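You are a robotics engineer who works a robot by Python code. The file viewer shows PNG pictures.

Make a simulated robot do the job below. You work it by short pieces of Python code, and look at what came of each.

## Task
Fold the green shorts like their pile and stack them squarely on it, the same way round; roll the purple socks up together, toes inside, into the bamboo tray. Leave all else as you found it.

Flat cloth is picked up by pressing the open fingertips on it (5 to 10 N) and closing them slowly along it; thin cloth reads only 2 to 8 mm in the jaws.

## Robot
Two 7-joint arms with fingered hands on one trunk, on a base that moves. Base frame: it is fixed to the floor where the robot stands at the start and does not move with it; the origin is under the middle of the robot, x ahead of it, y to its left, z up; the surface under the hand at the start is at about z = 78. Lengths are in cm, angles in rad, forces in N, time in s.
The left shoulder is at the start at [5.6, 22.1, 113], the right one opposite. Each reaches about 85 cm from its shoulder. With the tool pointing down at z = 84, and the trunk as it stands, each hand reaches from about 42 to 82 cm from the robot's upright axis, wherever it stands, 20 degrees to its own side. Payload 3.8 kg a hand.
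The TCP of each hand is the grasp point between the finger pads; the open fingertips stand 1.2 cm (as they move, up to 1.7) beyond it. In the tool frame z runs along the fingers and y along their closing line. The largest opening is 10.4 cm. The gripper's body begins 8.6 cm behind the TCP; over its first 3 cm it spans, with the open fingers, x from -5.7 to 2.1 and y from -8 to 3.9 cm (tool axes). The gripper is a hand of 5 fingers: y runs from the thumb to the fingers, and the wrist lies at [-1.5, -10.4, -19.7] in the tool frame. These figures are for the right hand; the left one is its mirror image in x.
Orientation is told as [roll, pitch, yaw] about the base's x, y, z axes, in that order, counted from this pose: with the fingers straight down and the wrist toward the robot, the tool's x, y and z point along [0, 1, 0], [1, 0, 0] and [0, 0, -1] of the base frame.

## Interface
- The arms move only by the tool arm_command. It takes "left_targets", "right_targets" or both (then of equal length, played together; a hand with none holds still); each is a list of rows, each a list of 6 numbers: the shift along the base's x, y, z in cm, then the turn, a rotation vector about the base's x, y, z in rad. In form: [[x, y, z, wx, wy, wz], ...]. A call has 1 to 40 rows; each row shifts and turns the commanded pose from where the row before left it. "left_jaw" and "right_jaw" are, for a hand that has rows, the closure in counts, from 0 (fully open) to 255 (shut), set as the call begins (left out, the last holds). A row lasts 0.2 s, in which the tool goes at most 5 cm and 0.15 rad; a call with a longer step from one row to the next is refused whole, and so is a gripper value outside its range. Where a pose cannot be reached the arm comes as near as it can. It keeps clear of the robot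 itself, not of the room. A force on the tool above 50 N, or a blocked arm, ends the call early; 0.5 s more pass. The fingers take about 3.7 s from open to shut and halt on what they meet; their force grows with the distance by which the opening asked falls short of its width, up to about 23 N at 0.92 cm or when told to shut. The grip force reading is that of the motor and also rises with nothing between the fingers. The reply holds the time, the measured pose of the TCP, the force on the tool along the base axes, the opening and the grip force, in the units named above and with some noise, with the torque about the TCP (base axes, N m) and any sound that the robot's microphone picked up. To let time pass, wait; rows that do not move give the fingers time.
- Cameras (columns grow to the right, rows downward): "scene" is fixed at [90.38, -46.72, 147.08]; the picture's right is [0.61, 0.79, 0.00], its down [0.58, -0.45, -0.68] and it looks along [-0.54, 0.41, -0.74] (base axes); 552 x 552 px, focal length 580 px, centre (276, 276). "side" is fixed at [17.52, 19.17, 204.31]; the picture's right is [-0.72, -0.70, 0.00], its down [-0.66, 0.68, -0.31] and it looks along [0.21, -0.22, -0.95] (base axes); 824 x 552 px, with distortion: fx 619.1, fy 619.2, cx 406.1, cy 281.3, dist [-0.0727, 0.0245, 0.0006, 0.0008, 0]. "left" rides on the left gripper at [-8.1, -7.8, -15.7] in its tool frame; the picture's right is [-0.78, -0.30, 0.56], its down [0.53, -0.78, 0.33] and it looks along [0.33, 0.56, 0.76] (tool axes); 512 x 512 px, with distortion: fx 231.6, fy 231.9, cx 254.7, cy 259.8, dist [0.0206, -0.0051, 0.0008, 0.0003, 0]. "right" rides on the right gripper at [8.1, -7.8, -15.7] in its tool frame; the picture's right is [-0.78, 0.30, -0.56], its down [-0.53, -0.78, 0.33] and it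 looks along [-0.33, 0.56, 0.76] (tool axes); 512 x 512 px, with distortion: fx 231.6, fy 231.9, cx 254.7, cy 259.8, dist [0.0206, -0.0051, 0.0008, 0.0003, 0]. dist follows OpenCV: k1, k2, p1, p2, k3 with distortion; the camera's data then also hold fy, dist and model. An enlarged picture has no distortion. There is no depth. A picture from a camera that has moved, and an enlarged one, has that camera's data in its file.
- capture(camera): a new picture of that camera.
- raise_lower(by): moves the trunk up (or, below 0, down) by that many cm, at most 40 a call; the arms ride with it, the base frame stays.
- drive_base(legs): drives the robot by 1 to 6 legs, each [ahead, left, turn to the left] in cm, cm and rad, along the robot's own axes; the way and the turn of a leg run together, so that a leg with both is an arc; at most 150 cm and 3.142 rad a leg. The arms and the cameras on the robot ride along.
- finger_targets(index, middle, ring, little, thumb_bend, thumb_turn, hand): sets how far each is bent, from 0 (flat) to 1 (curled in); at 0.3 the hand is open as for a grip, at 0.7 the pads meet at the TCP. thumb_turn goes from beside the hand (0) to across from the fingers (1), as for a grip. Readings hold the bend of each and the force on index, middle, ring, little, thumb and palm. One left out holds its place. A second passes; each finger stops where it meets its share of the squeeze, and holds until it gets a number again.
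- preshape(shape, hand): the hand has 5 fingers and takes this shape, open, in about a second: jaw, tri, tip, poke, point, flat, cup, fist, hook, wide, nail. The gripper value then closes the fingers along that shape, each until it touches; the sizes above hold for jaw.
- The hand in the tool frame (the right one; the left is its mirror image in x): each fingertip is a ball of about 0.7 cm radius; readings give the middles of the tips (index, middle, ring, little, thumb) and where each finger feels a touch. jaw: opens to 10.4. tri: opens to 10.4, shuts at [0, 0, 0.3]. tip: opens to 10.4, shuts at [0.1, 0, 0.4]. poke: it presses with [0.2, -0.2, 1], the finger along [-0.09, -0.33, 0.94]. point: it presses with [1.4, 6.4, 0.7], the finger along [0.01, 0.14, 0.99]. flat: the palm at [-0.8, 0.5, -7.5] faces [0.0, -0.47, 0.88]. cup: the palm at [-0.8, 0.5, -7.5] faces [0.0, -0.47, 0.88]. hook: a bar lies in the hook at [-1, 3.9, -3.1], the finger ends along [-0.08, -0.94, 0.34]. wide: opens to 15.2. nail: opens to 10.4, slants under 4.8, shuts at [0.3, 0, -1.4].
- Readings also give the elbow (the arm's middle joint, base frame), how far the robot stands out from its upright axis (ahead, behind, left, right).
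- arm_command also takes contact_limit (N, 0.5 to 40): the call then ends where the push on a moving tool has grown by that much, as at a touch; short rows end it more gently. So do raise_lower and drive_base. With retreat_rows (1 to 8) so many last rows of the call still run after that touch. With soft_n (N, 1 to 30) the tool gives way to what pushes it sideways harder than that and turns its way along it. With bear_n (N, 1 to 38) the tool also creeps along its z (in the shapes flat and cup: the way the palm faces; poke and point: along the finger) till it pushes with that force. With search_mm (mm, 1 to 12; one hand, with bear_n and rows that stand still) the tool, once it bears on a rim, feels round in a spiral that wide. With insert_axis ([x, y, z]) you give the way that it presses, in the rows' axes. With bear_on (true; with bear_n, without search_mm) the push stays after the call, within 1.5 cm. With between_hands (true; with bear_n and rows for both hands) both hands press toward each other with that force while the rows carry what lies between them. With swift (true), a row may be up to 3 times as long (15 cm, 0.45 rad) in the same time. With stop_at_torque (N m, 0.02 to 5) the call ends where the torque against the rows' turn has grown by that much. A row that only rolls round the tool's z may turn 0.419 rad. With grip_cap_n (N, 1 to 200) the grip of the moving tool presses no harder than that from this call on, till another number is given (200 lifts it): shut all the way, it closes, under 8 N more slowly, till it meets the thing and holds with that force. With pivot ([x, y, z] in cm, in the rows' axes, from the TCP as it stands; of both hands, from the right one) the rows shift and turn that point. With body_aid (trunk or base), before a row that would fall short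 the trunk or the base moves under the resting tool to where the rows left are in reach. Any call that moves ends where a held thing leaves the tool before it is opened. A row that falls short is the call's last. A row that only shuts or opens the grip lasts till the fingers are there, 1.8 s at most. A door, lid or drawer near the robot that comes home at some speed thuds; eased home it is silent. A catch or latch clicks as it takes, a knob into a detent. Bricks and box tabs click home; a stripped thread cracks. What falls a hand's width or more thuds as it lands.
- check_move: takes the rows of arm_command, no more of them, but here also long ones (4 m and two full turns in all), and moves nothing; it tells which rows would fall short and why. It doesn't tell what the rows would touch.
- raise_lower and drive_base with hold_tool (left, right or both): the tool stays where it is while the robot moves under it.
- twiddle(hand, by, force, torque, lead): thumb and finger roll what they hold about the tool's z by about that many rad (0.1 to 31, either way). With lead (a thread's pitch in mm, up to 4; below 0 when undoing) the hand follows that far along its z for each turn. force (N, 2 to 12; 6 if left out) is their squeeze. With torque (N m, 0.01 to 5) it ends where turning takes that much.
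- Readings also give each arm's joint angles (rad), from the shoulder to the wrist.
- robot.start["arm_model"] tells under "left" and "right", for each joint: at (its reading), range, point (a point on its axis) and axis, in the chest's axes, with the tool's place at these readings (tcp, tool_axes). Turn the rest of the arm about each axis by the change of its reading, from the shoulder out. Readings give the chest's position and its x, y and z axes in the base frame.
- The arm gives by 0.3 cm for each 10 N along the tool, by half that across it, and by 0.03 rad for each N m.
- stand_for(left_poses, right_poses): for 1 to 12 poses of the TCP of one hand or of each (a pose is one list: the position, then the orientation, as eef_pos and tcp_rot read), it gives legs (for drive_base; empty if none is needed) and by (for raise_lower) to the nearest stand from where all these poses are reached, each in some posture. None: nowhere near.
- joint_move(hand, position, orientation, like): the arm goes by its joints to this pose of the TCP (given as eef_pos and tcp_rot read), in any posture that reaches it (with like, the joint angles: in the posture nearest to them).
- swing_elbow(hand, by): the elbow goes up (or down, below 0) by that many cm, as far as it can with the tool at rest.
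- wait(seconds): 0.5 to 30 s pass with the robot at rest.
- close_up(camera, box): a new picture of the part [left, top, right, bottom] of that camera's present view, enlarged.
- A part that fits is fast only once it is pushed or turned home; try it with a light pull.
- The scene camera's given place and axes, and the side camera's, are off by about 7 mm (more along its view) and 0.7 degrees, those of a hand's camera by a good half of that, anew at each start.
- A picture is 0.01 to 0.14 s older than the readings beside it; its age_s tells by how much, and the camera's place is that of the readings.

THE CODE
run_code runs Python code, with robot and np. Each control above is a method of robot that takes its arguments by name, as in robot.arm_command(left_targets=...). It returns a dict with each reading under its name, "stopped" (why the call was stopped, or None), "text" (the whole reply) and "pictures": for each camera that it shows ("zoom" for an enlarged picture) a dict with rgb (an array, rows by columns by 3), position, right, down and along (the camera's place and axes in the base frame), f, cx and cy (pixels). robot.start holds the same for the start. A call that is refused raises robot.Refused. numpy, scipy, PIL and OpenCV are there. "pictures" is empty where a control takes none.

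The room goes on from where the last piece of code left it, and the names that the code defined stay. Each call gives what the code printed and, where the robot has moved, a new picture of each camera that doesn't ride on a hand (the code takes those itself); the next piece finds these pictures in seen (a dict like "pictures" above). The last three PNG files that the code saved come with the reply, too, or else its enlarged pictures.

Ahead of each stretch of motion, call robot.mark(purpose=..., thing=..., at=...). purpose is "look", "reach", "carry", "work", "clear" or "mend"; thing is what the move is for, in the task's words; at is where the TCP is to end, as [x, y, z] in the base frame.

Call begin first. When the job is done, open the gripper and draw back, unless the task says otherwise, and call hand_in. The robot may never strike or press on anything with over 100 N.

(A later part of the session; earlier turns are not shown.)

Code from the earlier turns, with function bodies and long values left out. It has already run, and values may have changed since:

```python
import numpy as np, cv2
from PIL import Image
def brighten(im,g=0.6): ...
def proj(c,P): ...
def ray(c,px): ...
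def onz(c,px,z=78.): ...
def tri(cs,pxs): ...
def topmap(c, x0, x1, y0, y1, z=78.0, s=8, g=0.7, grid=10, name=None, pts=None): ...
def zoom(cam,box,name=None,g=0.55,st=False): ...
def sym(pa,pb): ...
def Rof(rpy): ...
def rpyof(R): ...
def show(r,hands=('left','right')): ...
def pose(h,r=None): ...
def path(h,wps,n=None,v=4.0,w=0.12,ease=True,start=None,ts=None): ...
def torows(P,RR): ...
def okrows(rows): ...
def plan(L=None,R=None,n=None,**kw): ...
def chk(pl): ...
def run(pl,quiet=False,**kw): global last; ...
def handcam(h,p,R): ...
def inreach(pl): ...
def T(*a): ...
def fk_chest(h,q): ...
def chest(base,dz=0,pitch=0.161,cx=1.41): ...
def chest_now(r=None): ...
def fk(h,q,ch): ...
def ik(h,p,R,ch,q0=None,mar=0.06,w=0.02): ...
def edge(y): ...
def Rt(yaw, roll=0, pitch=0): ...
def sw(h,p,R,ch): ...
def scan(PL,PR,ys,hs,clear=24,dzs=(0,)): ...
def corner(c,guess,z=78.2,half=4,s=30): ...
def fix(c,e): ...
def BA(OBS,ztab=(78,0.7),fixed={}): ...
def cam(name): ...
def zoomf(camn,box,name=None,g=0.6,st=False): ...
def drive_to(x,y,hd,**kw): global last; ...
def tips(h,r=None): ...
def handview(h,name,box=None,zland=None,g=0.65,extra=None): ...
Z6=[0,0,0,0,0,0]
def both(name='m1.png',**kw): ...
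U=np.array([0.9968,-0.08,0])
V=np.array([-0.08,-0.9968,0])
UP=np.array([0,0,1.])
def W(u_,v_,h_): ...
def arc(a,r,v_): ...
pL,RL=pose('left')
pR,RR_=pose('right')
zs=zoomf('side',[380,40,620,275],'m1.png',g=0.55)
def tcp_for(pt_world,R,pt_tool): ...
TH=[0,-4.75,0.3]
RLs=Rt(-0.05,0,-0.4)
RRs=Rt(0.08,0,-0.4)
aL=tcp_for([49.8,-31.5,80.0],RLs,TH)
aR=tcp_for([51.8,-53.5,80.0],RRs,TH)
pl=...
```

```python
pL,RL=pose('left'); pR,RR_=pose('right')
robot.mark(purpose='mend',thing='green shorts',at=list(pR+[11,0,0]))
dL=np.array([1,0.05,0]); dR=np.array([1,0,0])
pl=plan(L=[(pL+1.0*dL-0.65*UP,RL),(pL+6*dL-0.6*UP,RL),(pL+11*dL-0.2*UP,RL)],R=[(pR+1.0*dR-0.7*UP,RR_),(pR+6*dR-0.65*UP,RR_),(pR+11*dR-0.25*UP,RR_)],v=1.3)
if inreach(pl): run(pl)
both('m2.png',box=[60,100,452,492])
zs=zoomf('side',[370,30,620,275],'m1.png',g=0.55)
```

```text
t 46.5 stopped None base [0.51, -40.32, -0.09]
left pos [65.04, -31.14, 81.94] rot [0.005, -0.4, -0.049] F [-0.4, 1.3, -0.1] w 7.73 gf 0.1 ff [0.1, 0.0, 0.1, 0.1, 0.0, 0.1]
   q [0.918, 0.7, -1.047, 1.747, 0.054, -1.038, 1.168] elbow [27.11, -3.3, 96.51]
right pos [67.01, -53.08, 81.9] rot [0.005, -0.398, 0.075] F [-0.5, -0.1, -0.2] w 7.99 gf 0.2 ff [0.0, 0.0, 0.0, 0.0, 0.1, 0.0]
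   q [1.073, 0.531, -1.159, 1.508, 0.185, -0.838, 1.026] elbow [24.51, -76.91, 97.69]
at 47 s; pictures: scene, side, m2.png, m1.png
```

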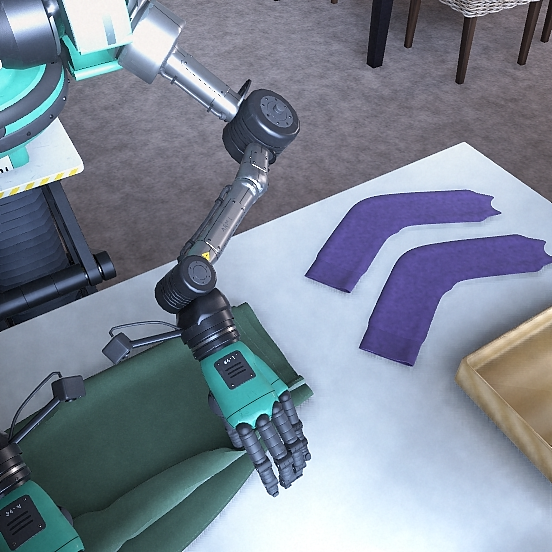

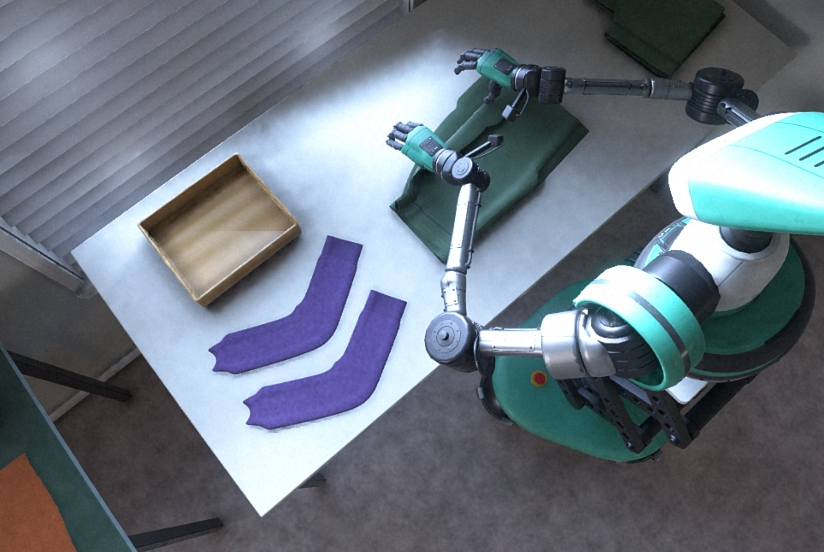

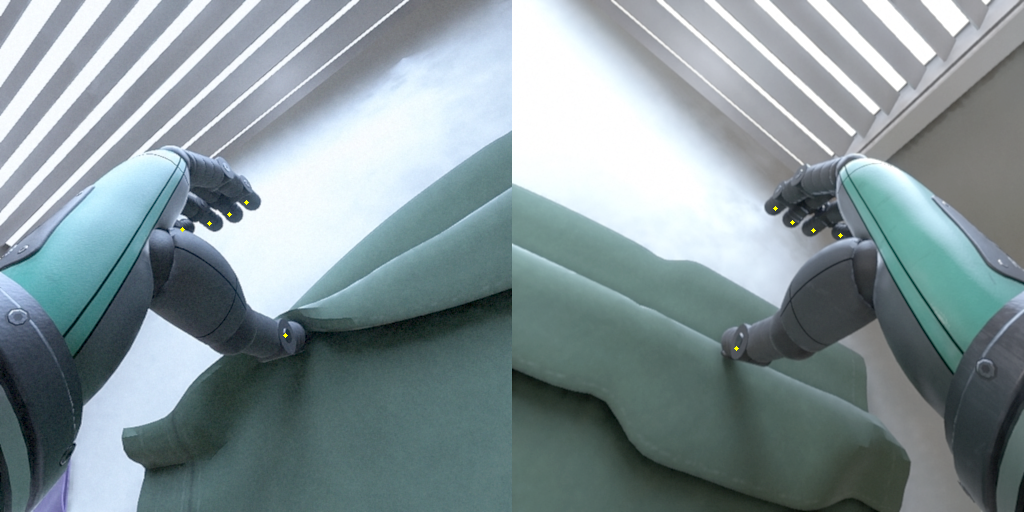

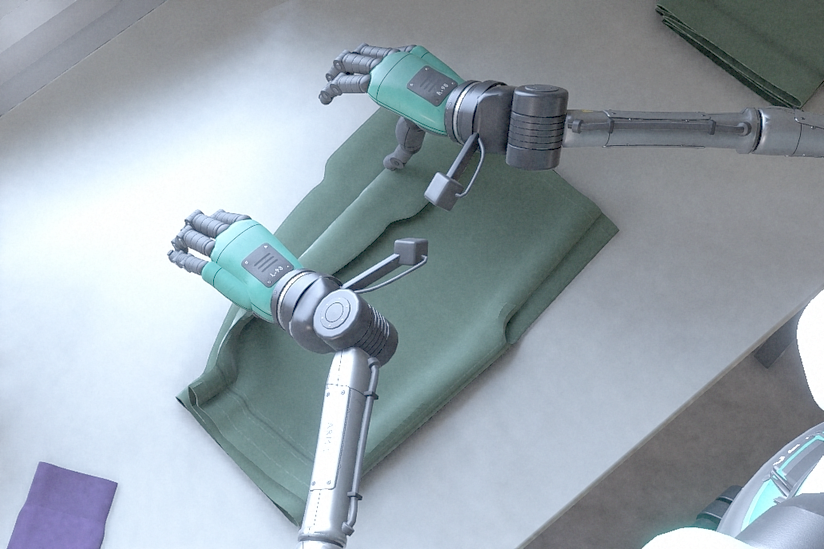

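```python
pL,RL=pose('left'); pR,RR_=pose('right')
TH=[0,-4.65,0.3]
wl=[]
for (x,y,z,yw) in [(62.8,-32.5,79.8,-0.1),(64.6,-39,79.8,-0.25),(65.8,-46,79.8,-0.4),(67,-51,79.9,-0.5)]:
    R=Rt(yw,0,-0.42); wl.append((tcp_for([x,y,z],R,TH),R))
wr=[(pR+[0.3,-1.5,3.5],RR_),([63,-66,88],Rt(0.0,0,-0.4)),([61,-73,87],Rt(-0.1,0,-0.4))]
robot.mark(purpose='mend',thing='green shorts',at=list(wl[-1][0]))
pl=plan(L=wl,R=wr,v=1.6)
if inreach(pl): run(pl)
both('m2.png',box=[0,0,512,512])
zs=zoomf('side',[370,30,620,275],'m1.png',g=0.55)
```

```text
t 51.0 stopped None base [0.51, -40.32, -0.09]
left pos [70.62, -52.94, 82.09] rot [-0.003, -0.421, -0.499] F [-0.3, 0.9, -0.2] w 7.73 gf 0.1 ff [0.1, 0.0, 0.0, 0.0, 0.0, 0.0]
   q [1.208, 0.166, -1.223, 1.066, 0.332, -0.602, 0.792] elbow [33.99, -18.79, 99.09]
right pos [60.97, -73.04, 87.02] rot [-0.004, -0.398, -0.092] F [-0.2, 0.1, -0.5] w 7.99 gf 0.1 ff [0.1, 0.0, 0.0, 0.0, 0.0, 0.1]
   q [1.002, 1.084, -1.03, 1.831, 0.389, -0.798, 1.037] elbow [14.59, -88.21, 103.4]
at 51 s; pictures: scene, side, m2.png, m1.png
```

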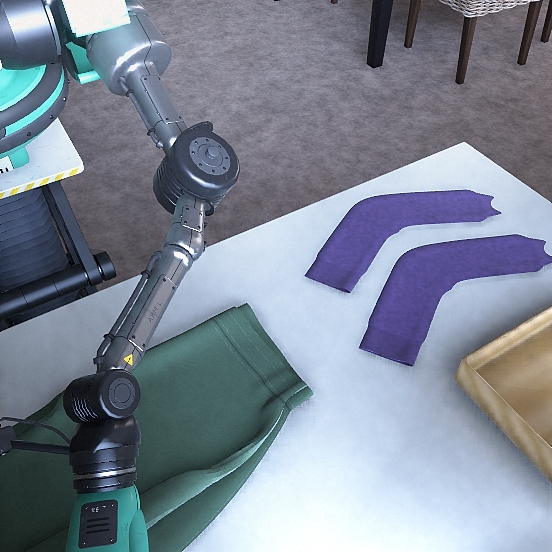

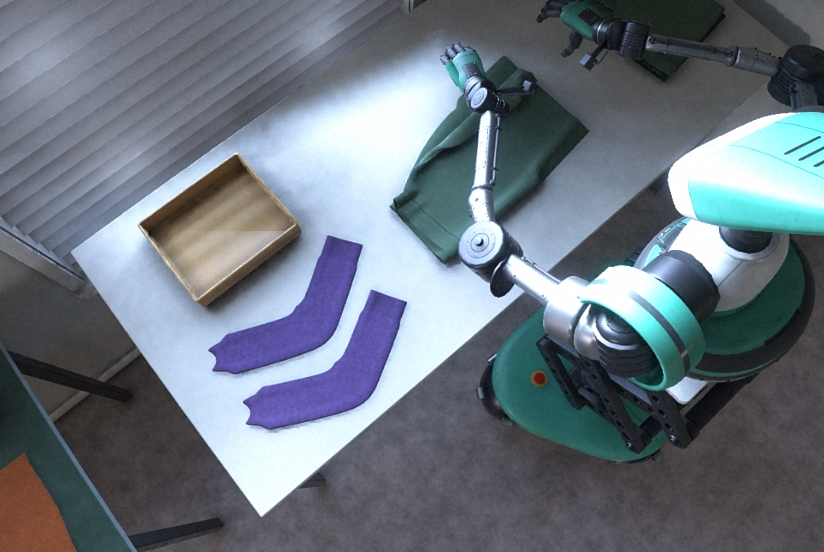

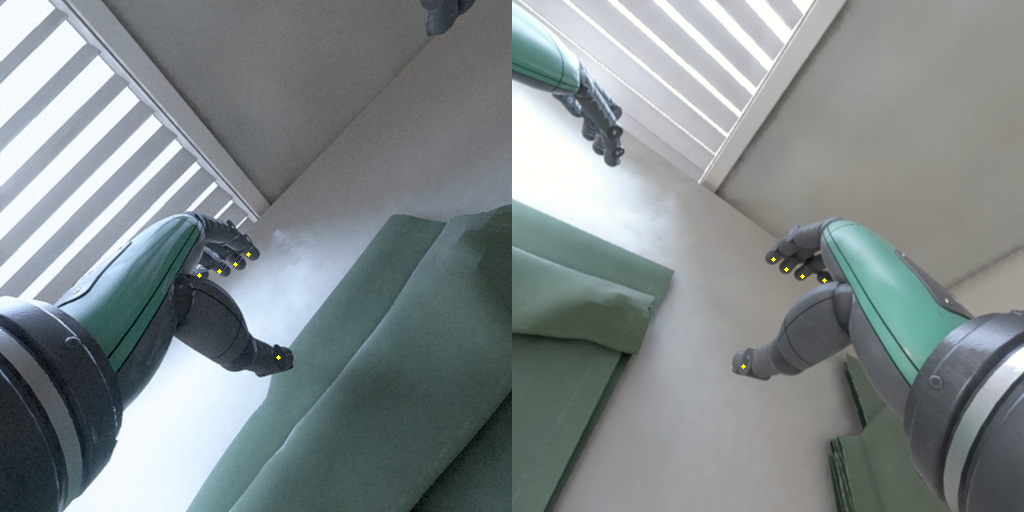

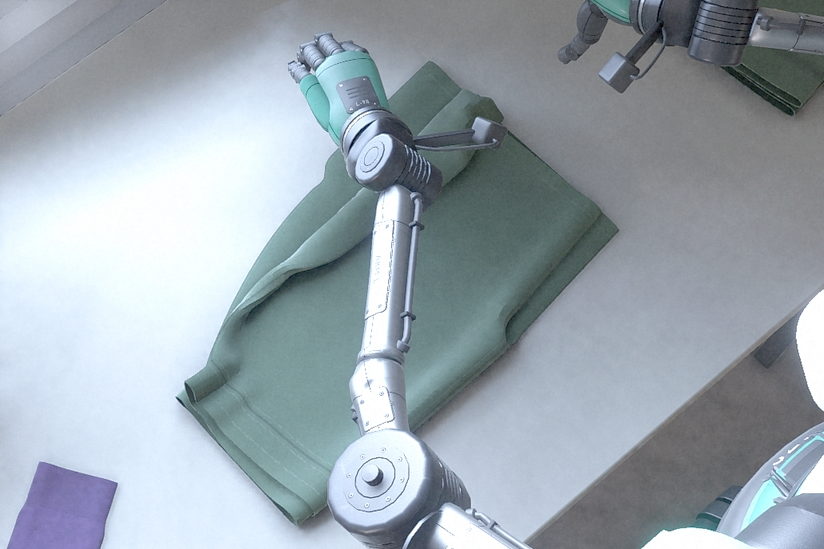

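```python
Lf=cam('left'); Rf=cam('right'); Sf=cam('side'); Cf=cam('scene')
zr=zoomf('right',[0,230,180,410],'m1.png',g=0.6)
zc=zoomf('scene',[120,360,330,552],'m2.png',g=0.6)
a=topmap(Sf,45,75,-72,-14,z=79,s=14,grid=5,g=0.55); b=topmap(Cf,45,75,-72,-14,z=79,s=14,grid=5,g=0.55); c=topmap(Lf,45,75,-72,-14,z=79,s=14,grid=5,g=0.55)
Image.fromarray(np.vstack([a,b,c])).save('m3.png')
```

```text
at 51 s; pictures: m1.png, m2.png, m3.png
```

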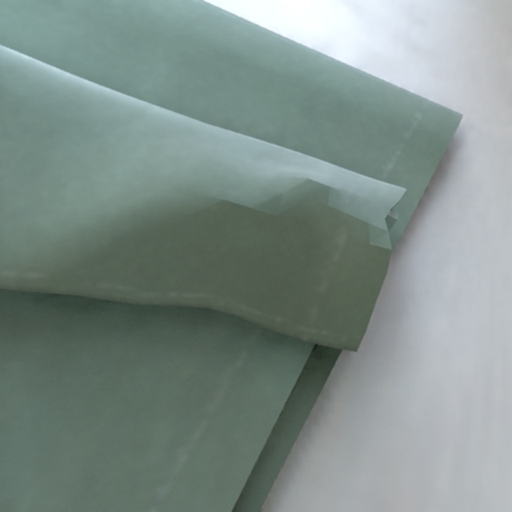

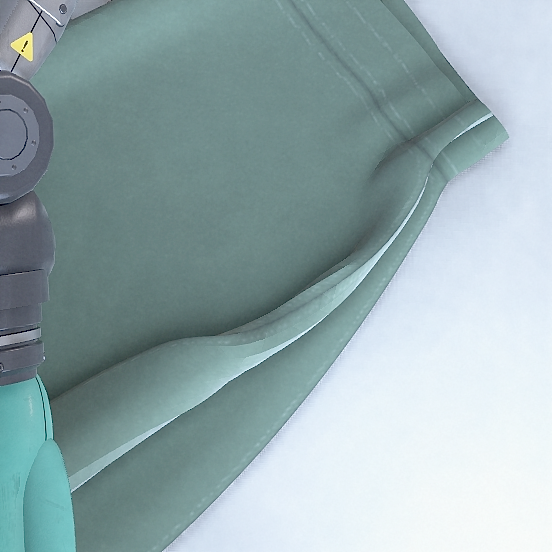

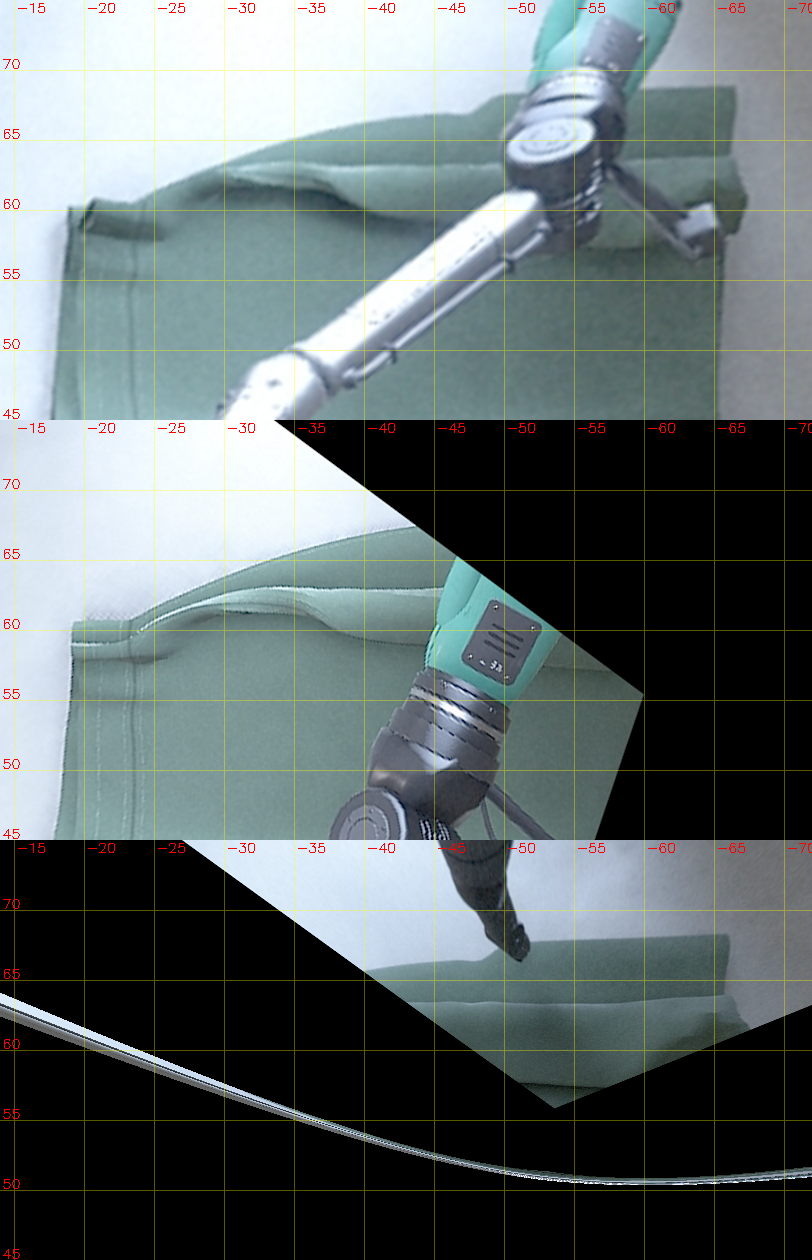

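```python
pL,RL=pose('left')
def thumbwp(lst,TH=[0,-4.65,0.3],pt=-0.42):
    out=[]
    for (x,y,z,yw) in lst:
        R=Rt(yw,0,pt); out.append((tcp_for([x,y,z],R,TH),R))
    return out
w1=thumbwp([(66,-48,82.5,-0.5),(60,-34,83,-0.45),(58.5,-31,79.8,-0.45),(59.5,-32.5,79.1,-0.45)])
robot.mark(purpose='mend',thing='green shorts',at=list(w1[-1][0]))
pl=plan(L=w1,v=3.2)
if inreach(pl):
    run(pl)
    w2=thumbwp([(61.0,-35,79.1,-0.45),(61.4,-40,79.1,-0.5),(61.6,-47,79.1,-0.55),(61.6,-52.5,79.1,-0.55)])
    pl=plan(L=w2,v=1.4)
    robot.mark(purpose='mend',thing='green shorts',at=list(w2[-1][0]))
    if inreach(pl): run(pl)
both('m2.png',box=[0,0,512,512])
zs=zoomf('side',[370,30,620,275],'m1.png',g=0.55)
```

```text
t 53.6 stopped None base [0.51, -40.33, -0.09]
left pos [63.21, -34.34, 81.21] rot [0.005, -0.424, -0.457] F [-0.5, 1.2, -0.1] w 7.74 gf 0.1 ff [0.1, 0.0, 0.1, 0.1, 0.1, 0.0]
   q [0.976, 0.82, -1.147, 1.754, 0.291, -0.627, 0.902] elbow [26.5, -0.58, 98.79]
t 57.9 stopped None base [0.51, -40.32, -0.09]
left pos [65.17, -54.54, 81.29] rot [-0.002, -0.417, -0.545] F [-0.1, 1.9, 0.6] w 8.14 gf 0.1 ff [0.0, 0.1, 0.0, 0.1, 0.0, 0.0]
   q [1.124, 0.23, -1.236, 1.295, 0.229, -0.698, 0.867] elbow [32.71, -16.8, 97.09]
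at 58 s; pictures: scene, side, m2.png, m1.png
```

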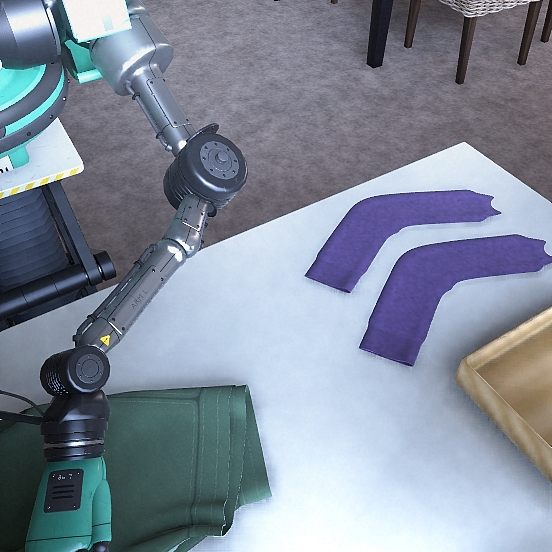

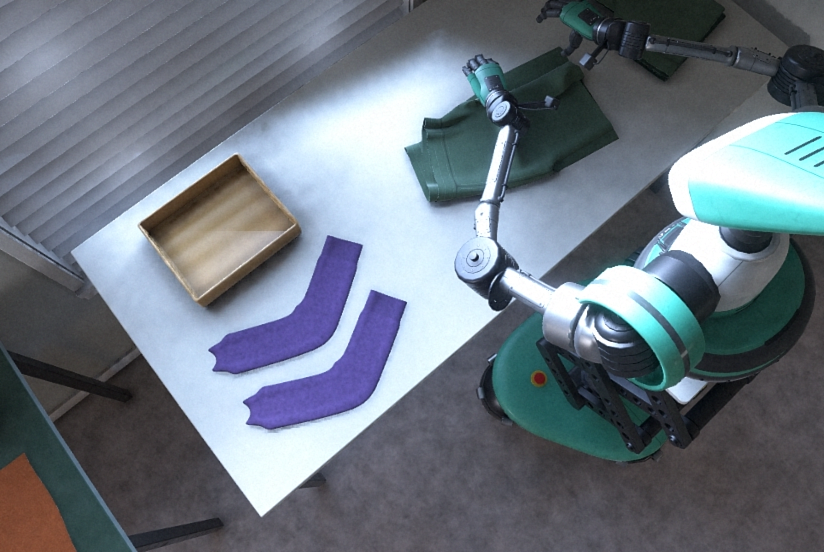

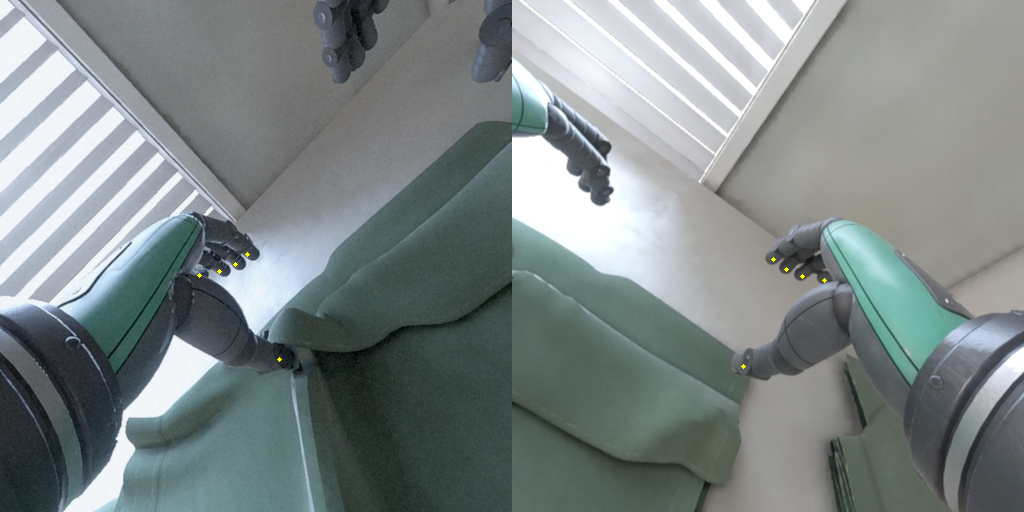

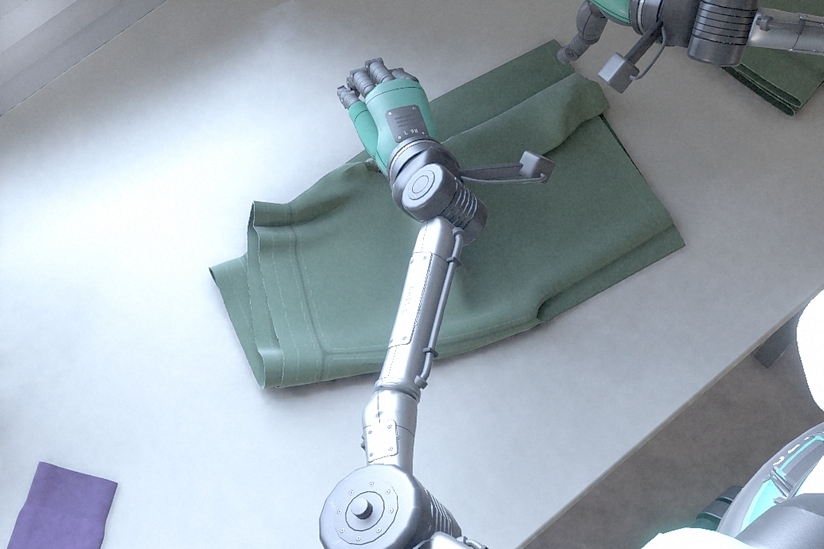

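```python
Lf=cam('left'); Rf=cam('right'); Cf=cam('scene')
zs=zoomf('side',[385,30,640,215],g=0.55)
a=topmap(zs,25,80,-85,-20,z=78.5,s=14,grid=5,g=0.55,name='m1.png')
zl=zoomf('left',[110,220,430,512],'m2.png',g=0.55)
zc=zoomf('scene',[60,340,300,552],'m3.png',g=0.6)
print(tips('left').round(1))
```

```text
[[ 68.7 -57.3  82.9]
 [ 69.5 -55.9  82.8]
 [ 70.3 -54.4  83.3]
 [ 70.5 -52.9  84.5]
 [ 61.5 -52.3  79. ]]
at 58 s; pictures: m1.png, m2.png, m3.png
```

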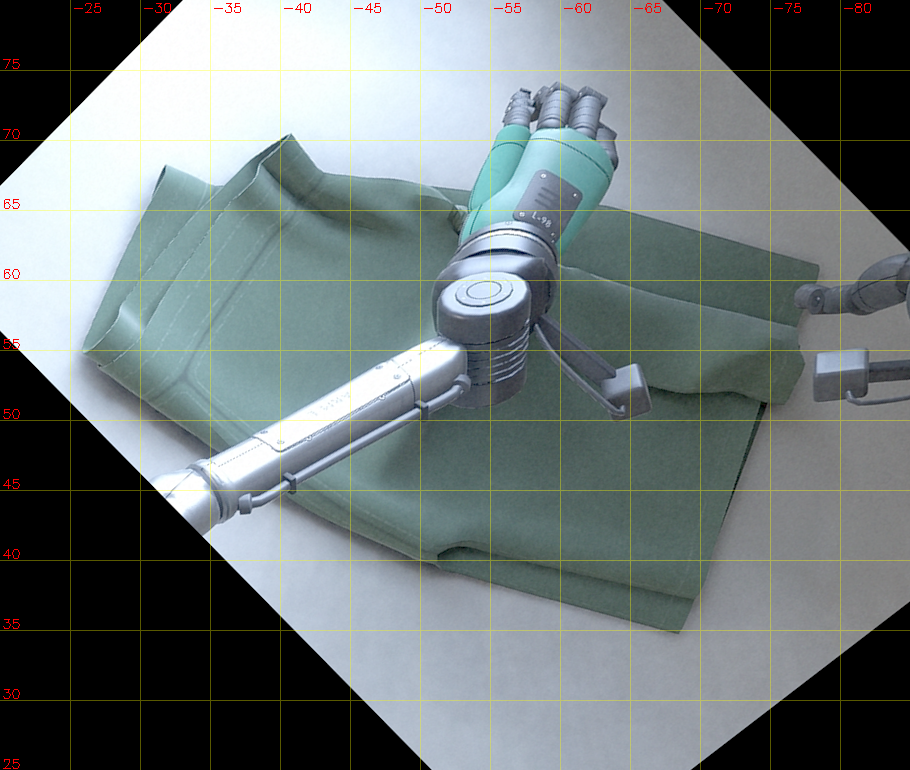

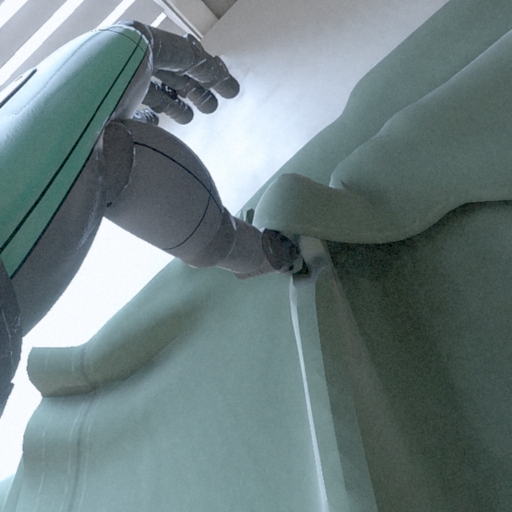

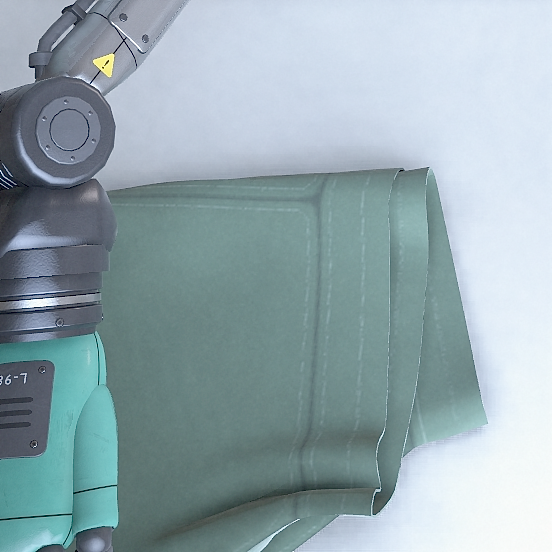

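```python
zr=zoomf('right',[120,380,270,512],'m1.png',g=0.6)
zs2=zoomf('side',[540,40,600,100],'m2.png',g=0.5,st=True)
zs3=zoomf('side',[400,100,470,165],'m3.png',g=0.55)
zc=zoomf('scene',[170,460,290,552],g=0.6)
Image.fromarray(np.hstack([brighten(zs3['rgb'],0.55),brighten(zc['rgb'],0.6)[:zs3['rgb'].shape[0]]])).save('m3.png')
print(zs3['rgb'].shape,zc['rgb'].shape)
```

```text
(549, 824, 3) (552, 552, 3)
at 58 s; pictures: m1.png, m2.png, m3.png
```

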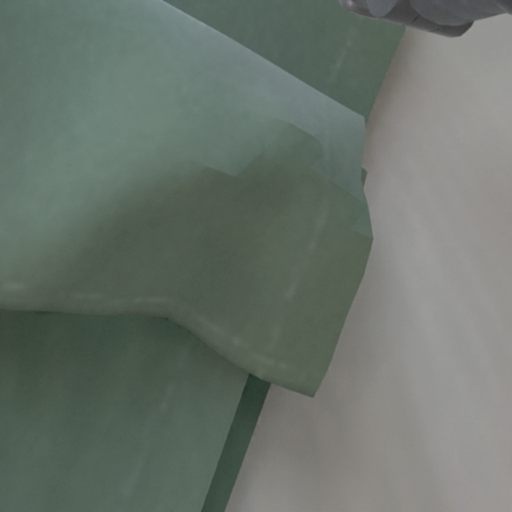

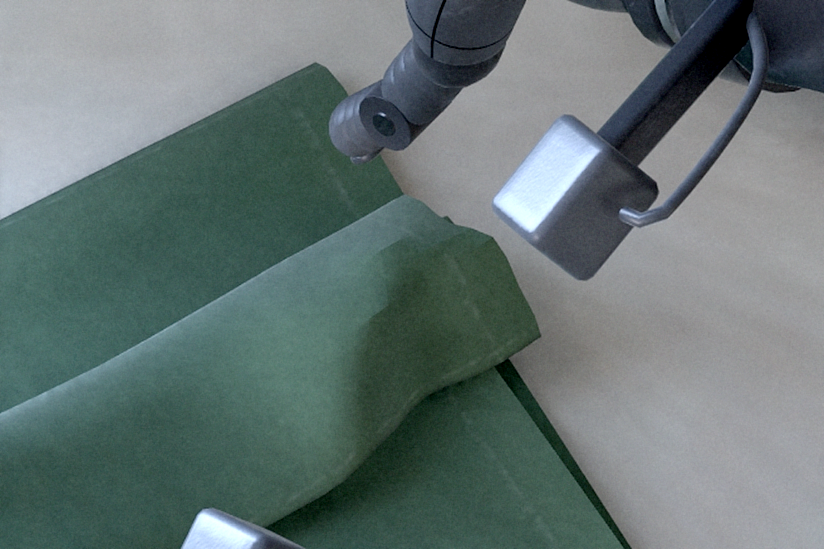

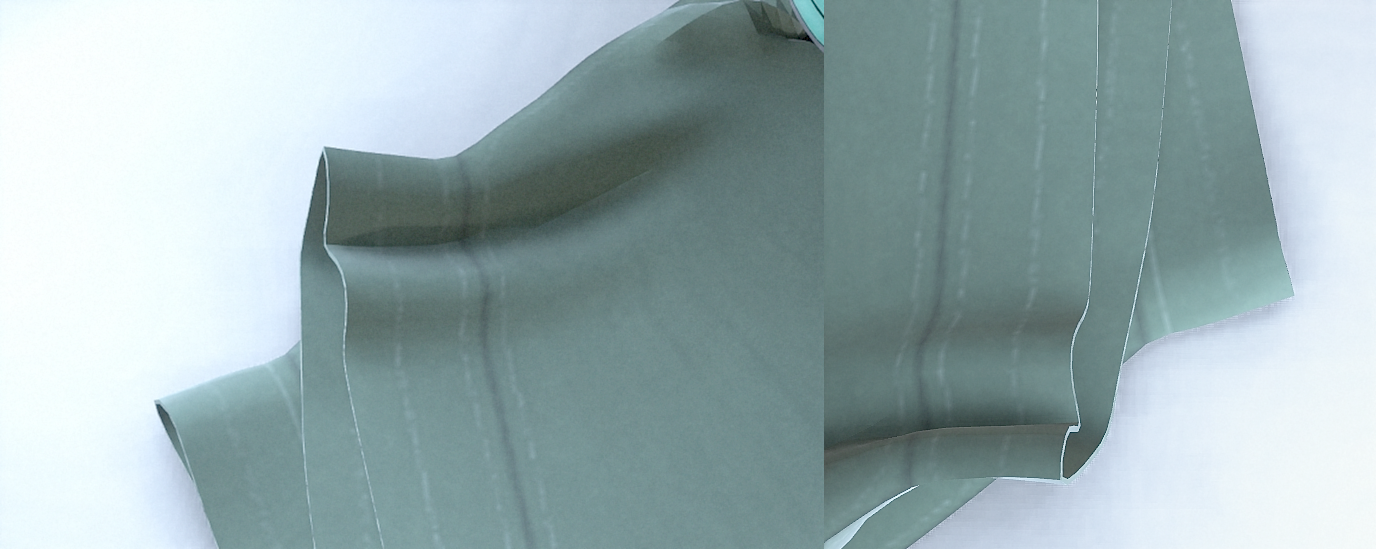

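```python
print('hem flap corner',T(zr,(313,396),zs2,(540,337)))
print('hem flap mid',T(zr,(372,238),zs2,(493,237)))
print('hem loop',T(zr,(364,118),zs2,(406,195)))
print('top hem at flap',T(zr,(249,374),zs2,(495,366)))
print('bot hem at flap',T(zr,(270,383),zs2,(510,359)))
print('edge kink',T(zr,(168,318),zs2,(418,400)))
print('waist top corner',T(zs3,(325,148),zc,(1063-824,479)))
print('waist seam top',T(zs3,(457,157),zc,(905-824,476)))
print('waist kink',T(zs3,(326,244),zc,(1078-824,425)))
print('waist bottom corner',T(zs3,(157,401),zc,(1293-824,296)))
```

```text
hem flap corner (array([ 51.2, -76.1,  78.1]), [[4.0, 8.0], [-6.0, 1.0]])
hem flap mid (array([ 52.6, -73.5,  83.6]), [[-1.0, 9.0], [-4.0, -3.0]])
hem loop (array([ 55.6, -74.6,  81.4]), [[-0.0, 0.0], [-0.0, 0.0]])
top hem at flap (array([ 51.4, -74. ,  78.8]), [[2.0, 9.0], [-6.0, -1.0]])
bot hem at flap (array([ 51.3, -74.8,  78.3]), [[3.0, 9.0], [-6.0, -0.0]])
edge kink (array([ 52.2, -72.2,  78.3]), [[-0.0, 4.0], [-2.0, -1.0]])
waist top corner (array([ 69.4, -39.5,  81. ]), [[-3.0, 1.0], [-3.0, -0.0]])
waist seam top (array([ 66.9, -42.3,  80.2]), [[2.0, -0.0], [2.0, 0.0]])
waist kink (array([ 68. , -38.2,  79.3]), [[-1.0, 0.0], [-1.0, -0.0]])
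waist bottom corner (array([ 68.3, -31.8,  78.4]), [[-2.0, 0.0], [-2.0, -0.0]])
at 58 s; pictures: none, as the robot has not moved
```

```python
pL,RL=pose('left')
gL=np.array([66.9,-40.6,79.7]); RgL=Rt(-0.7)
robot.mark(purpose='mend',thing='green shorts',at=list(gL))
pl=plan(L=[(pL+[-0.6,0.6,2.0],RL),(pL+[-0.5,4,4.5],Rt(-0.6,0,-0.28)),(gL+[0,0,3.8],RgL)],v=2.8)
if inreach(pl): run(pl,left_jaw=125)
zl,a=handview('left','m1.png',zland=79.3,extra=[[69.4,-39.5,81],[66.9,-42.3,80.2],[68,-38.2,79.3]],box=[170,230,400,460])
zs=zoomf('side',[385,30,640,215],g=0.55)
a=topmap(zs,25,80,-85,-20,z=78.5,s=14,grid=5,g=0.55,name='m2.png')
```

```text
t 60.3 stopped None base [0.51, -40.32, -0.09]
left pos [66.88, -40.65, 83.45] rot [-0.002, -0.003, -0.701] F [0.2, -0.5, -0.1] w 5.28 gf 0.0 ff [0.0, 0.0, 0.0, 0.1, 0.1, 0.0]
   q [1.335, 0.429, -1.213, 1.201, 1.107, -0.958, 0.11] elbow [34.81, -11.31, 103.2]
at 60 s; pictures: scene, side, m1.png, m2.png
```

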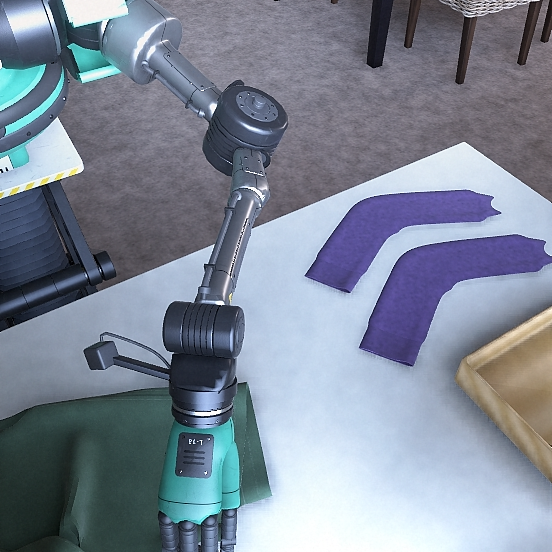

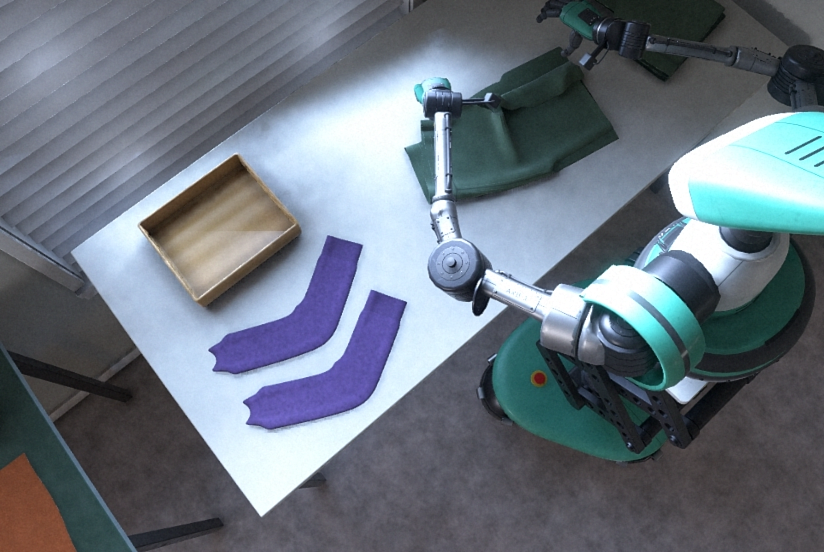

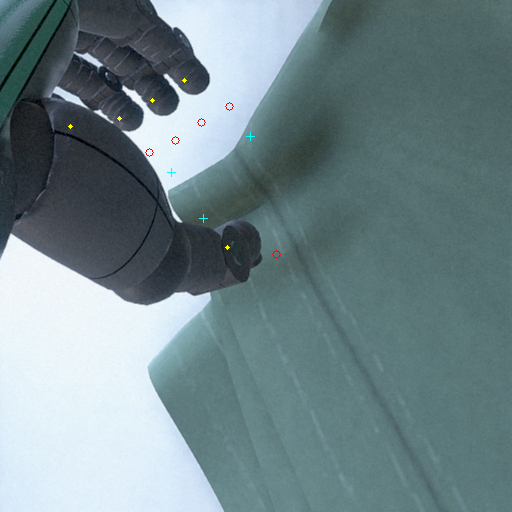

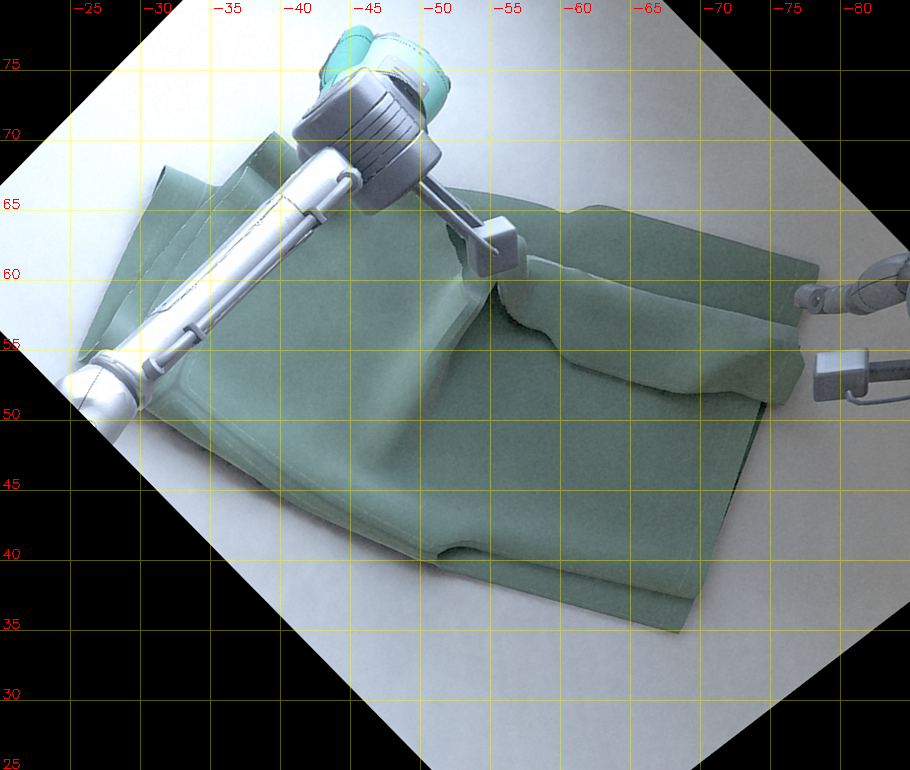

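```python
gL=np.array([67.2,-39.8,79.8])
robot.mark(purpose='mend',thing='green shorts',at=list(gL))
pl=plan(L=[(gL+[0,0,1.5],RgL),(gL,RgL)],v=1.5)
if inreach(pl):
    run(pl)
    run({'left_targets':[Z6]*6},left_jaw=255)
zl,a=handview('left','m1.png',box=[170,230,400,460])
```

```text
t 61.8 stopped None base [0.51, -40.32, -0.09]
left pos [67.23, -39.8, 79.85] rot [-0.002, 0.005, -0.7] F [0.1, -0.6, -0.2] w 5.28 gf 0.1 ff [0.0, 0.0, 0.1, 0.1, 0.0, 0.0]
   q [1.304, 0.415, -1.246, 1.129, 1.122, -0.887, 0.065] elbow [34.51, -11.59, 102.31]
t 65.5 stopped None base [0.51, -40.32, -0.09]
left pos [67.22, -39.8, 79.87] rot [-0.002, 0.005, -0.7] F [-0.1, -0.5, 0.1] w 0.0 gf 23.0 ff [0.0, 0.1, 0.0, 0.0, 0.0, 0.0]
   q [1.304, 0.417, -1.246, 1.131, 1.122, -0.888, 0.065] elbow [34.51, -11.59, 102.31]
at 66 s; pictures: scene, side, m1.png
```

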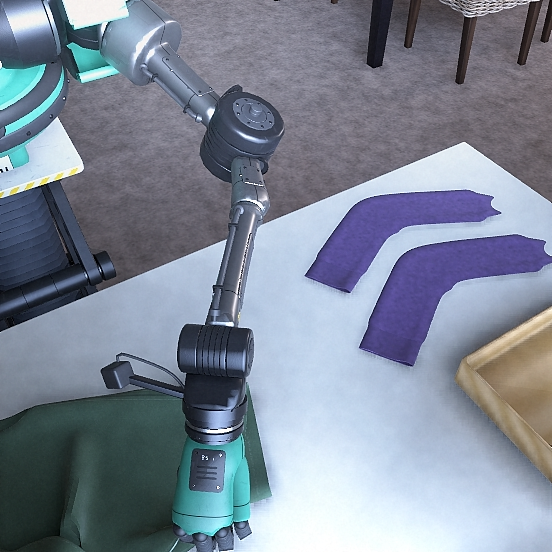

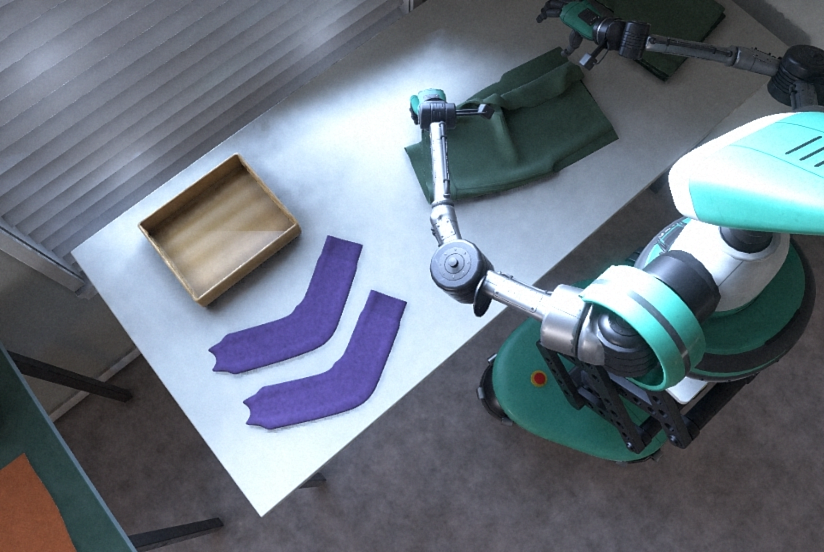

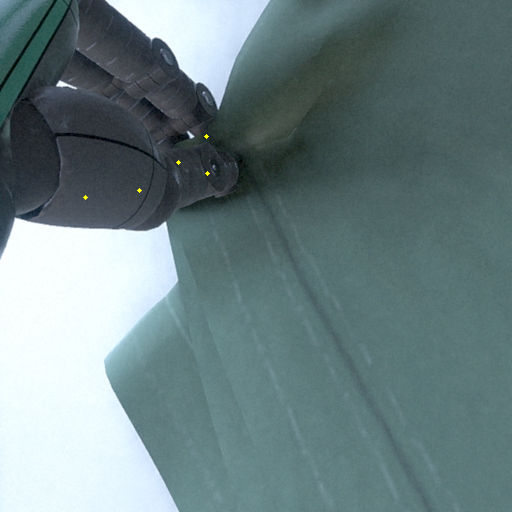

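```python
O=np.array([50.0,-24.2,78.3]); HD=-0.385; U=np.array([np.cos(HD),np.sin(HD),0]); V=np.array([np.sin(HD),-np.cos(HD),0])
pL,RL=pose('left')
e=W(12.5,2.8,8.0)
robot.mark(purpose='mend',thing='green shorts',at=list(e))
pl=plan(L=[(pL+[-1.5,1.2,3.2],Rt(-0.65)),(e,Rt(-0.4))],v=1.8)
if inreach(pl): run(pl)
both('m2.png',box=[0,0,512,512])
zs=zoomf('side',[385,30,640,235],'m1.png',g=0.55)
```

```text
t 68.0 stopped None base [0.51, -40.32, -0.09]
left pos [60.51, -31.51, 86.26] rot [0.005, -0.007, -0.398] F [-0.1, -0.9, -0.4] w 0.0 gf 23.1 ff [0.0, 0.1, 0.0, 0.1, 0.0, 0.0]
   q [1.286, 0.817, -1.211, 1.747, 0.908, -1.103, 0.634] elbow [30.1, -1.0, 104.39]
at 68 s; pictures: scene, side, m2.png, m1.png
```

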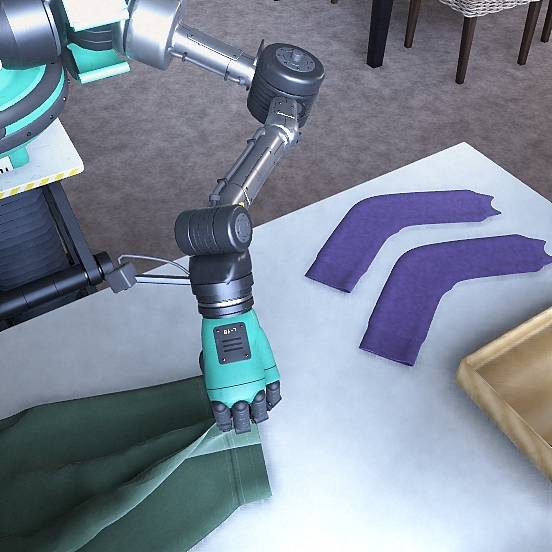

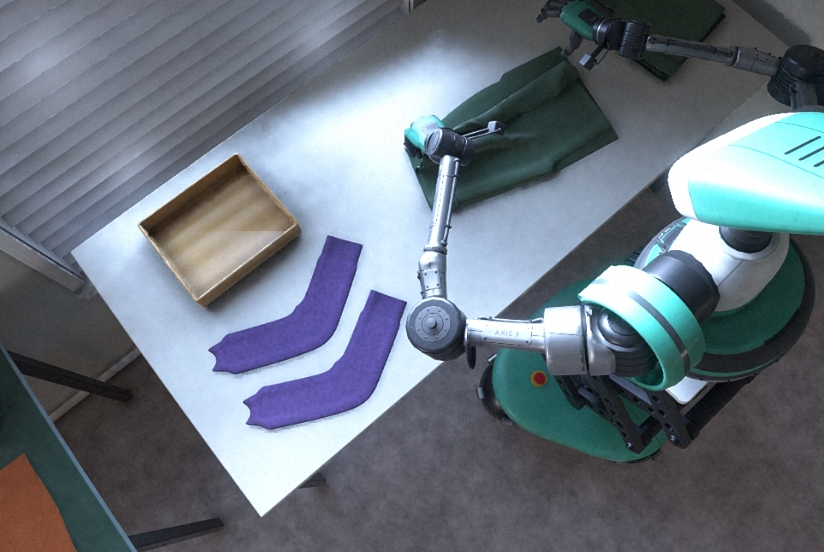

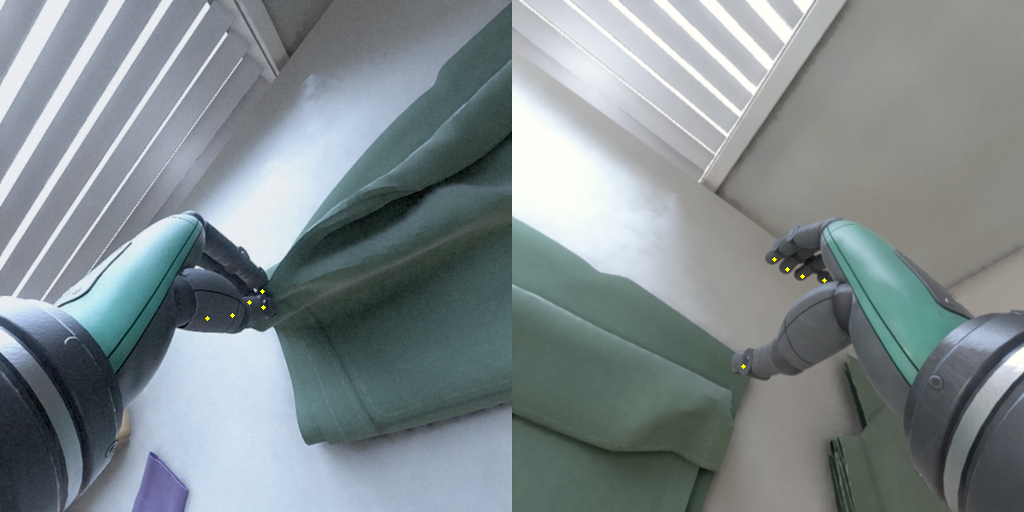

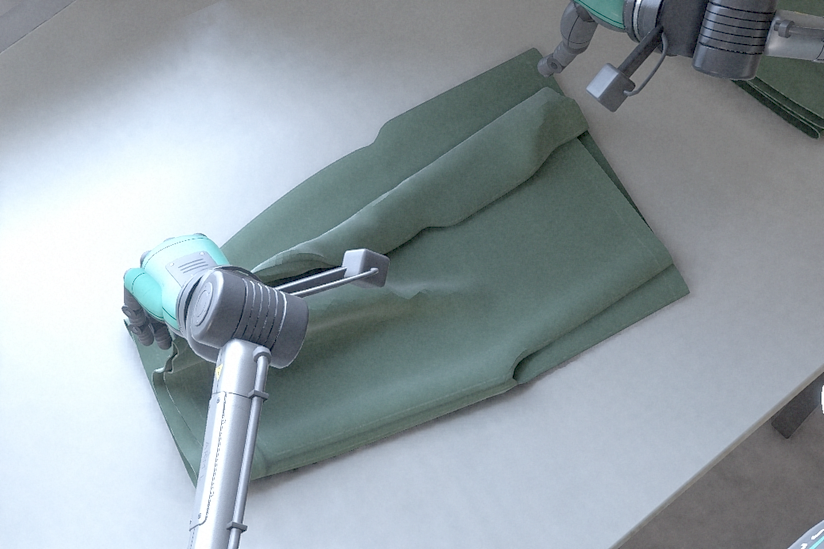

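```python
Cf=cam('scene'); zl=zoomf('left',[260,20,512,300],g=0.55); Rf=cam('right')
Image.fromarray(brighten(zl['rgb'],0.5)).save('m1.png')
zc=zoomf('scene',[0,380,280,552],'m2.png',g=0.55)
a=topmap(zs,42,72,-82,-25,z=79.5,s=14,grid=5,g=0.55); b=topmap(zc,42,72,-82,-25,z=79.5,s=14,grid=5,g=0.55); c=topmap(zl,42,72,-82,-25,z=79.5,s=14,grid=5,g=0.5)
Image.fromarray(np.vstack([a,b,c])).save('m3.png')
```

```text
at 68 s; pictures: m1.png, m2.png, m3.png
```

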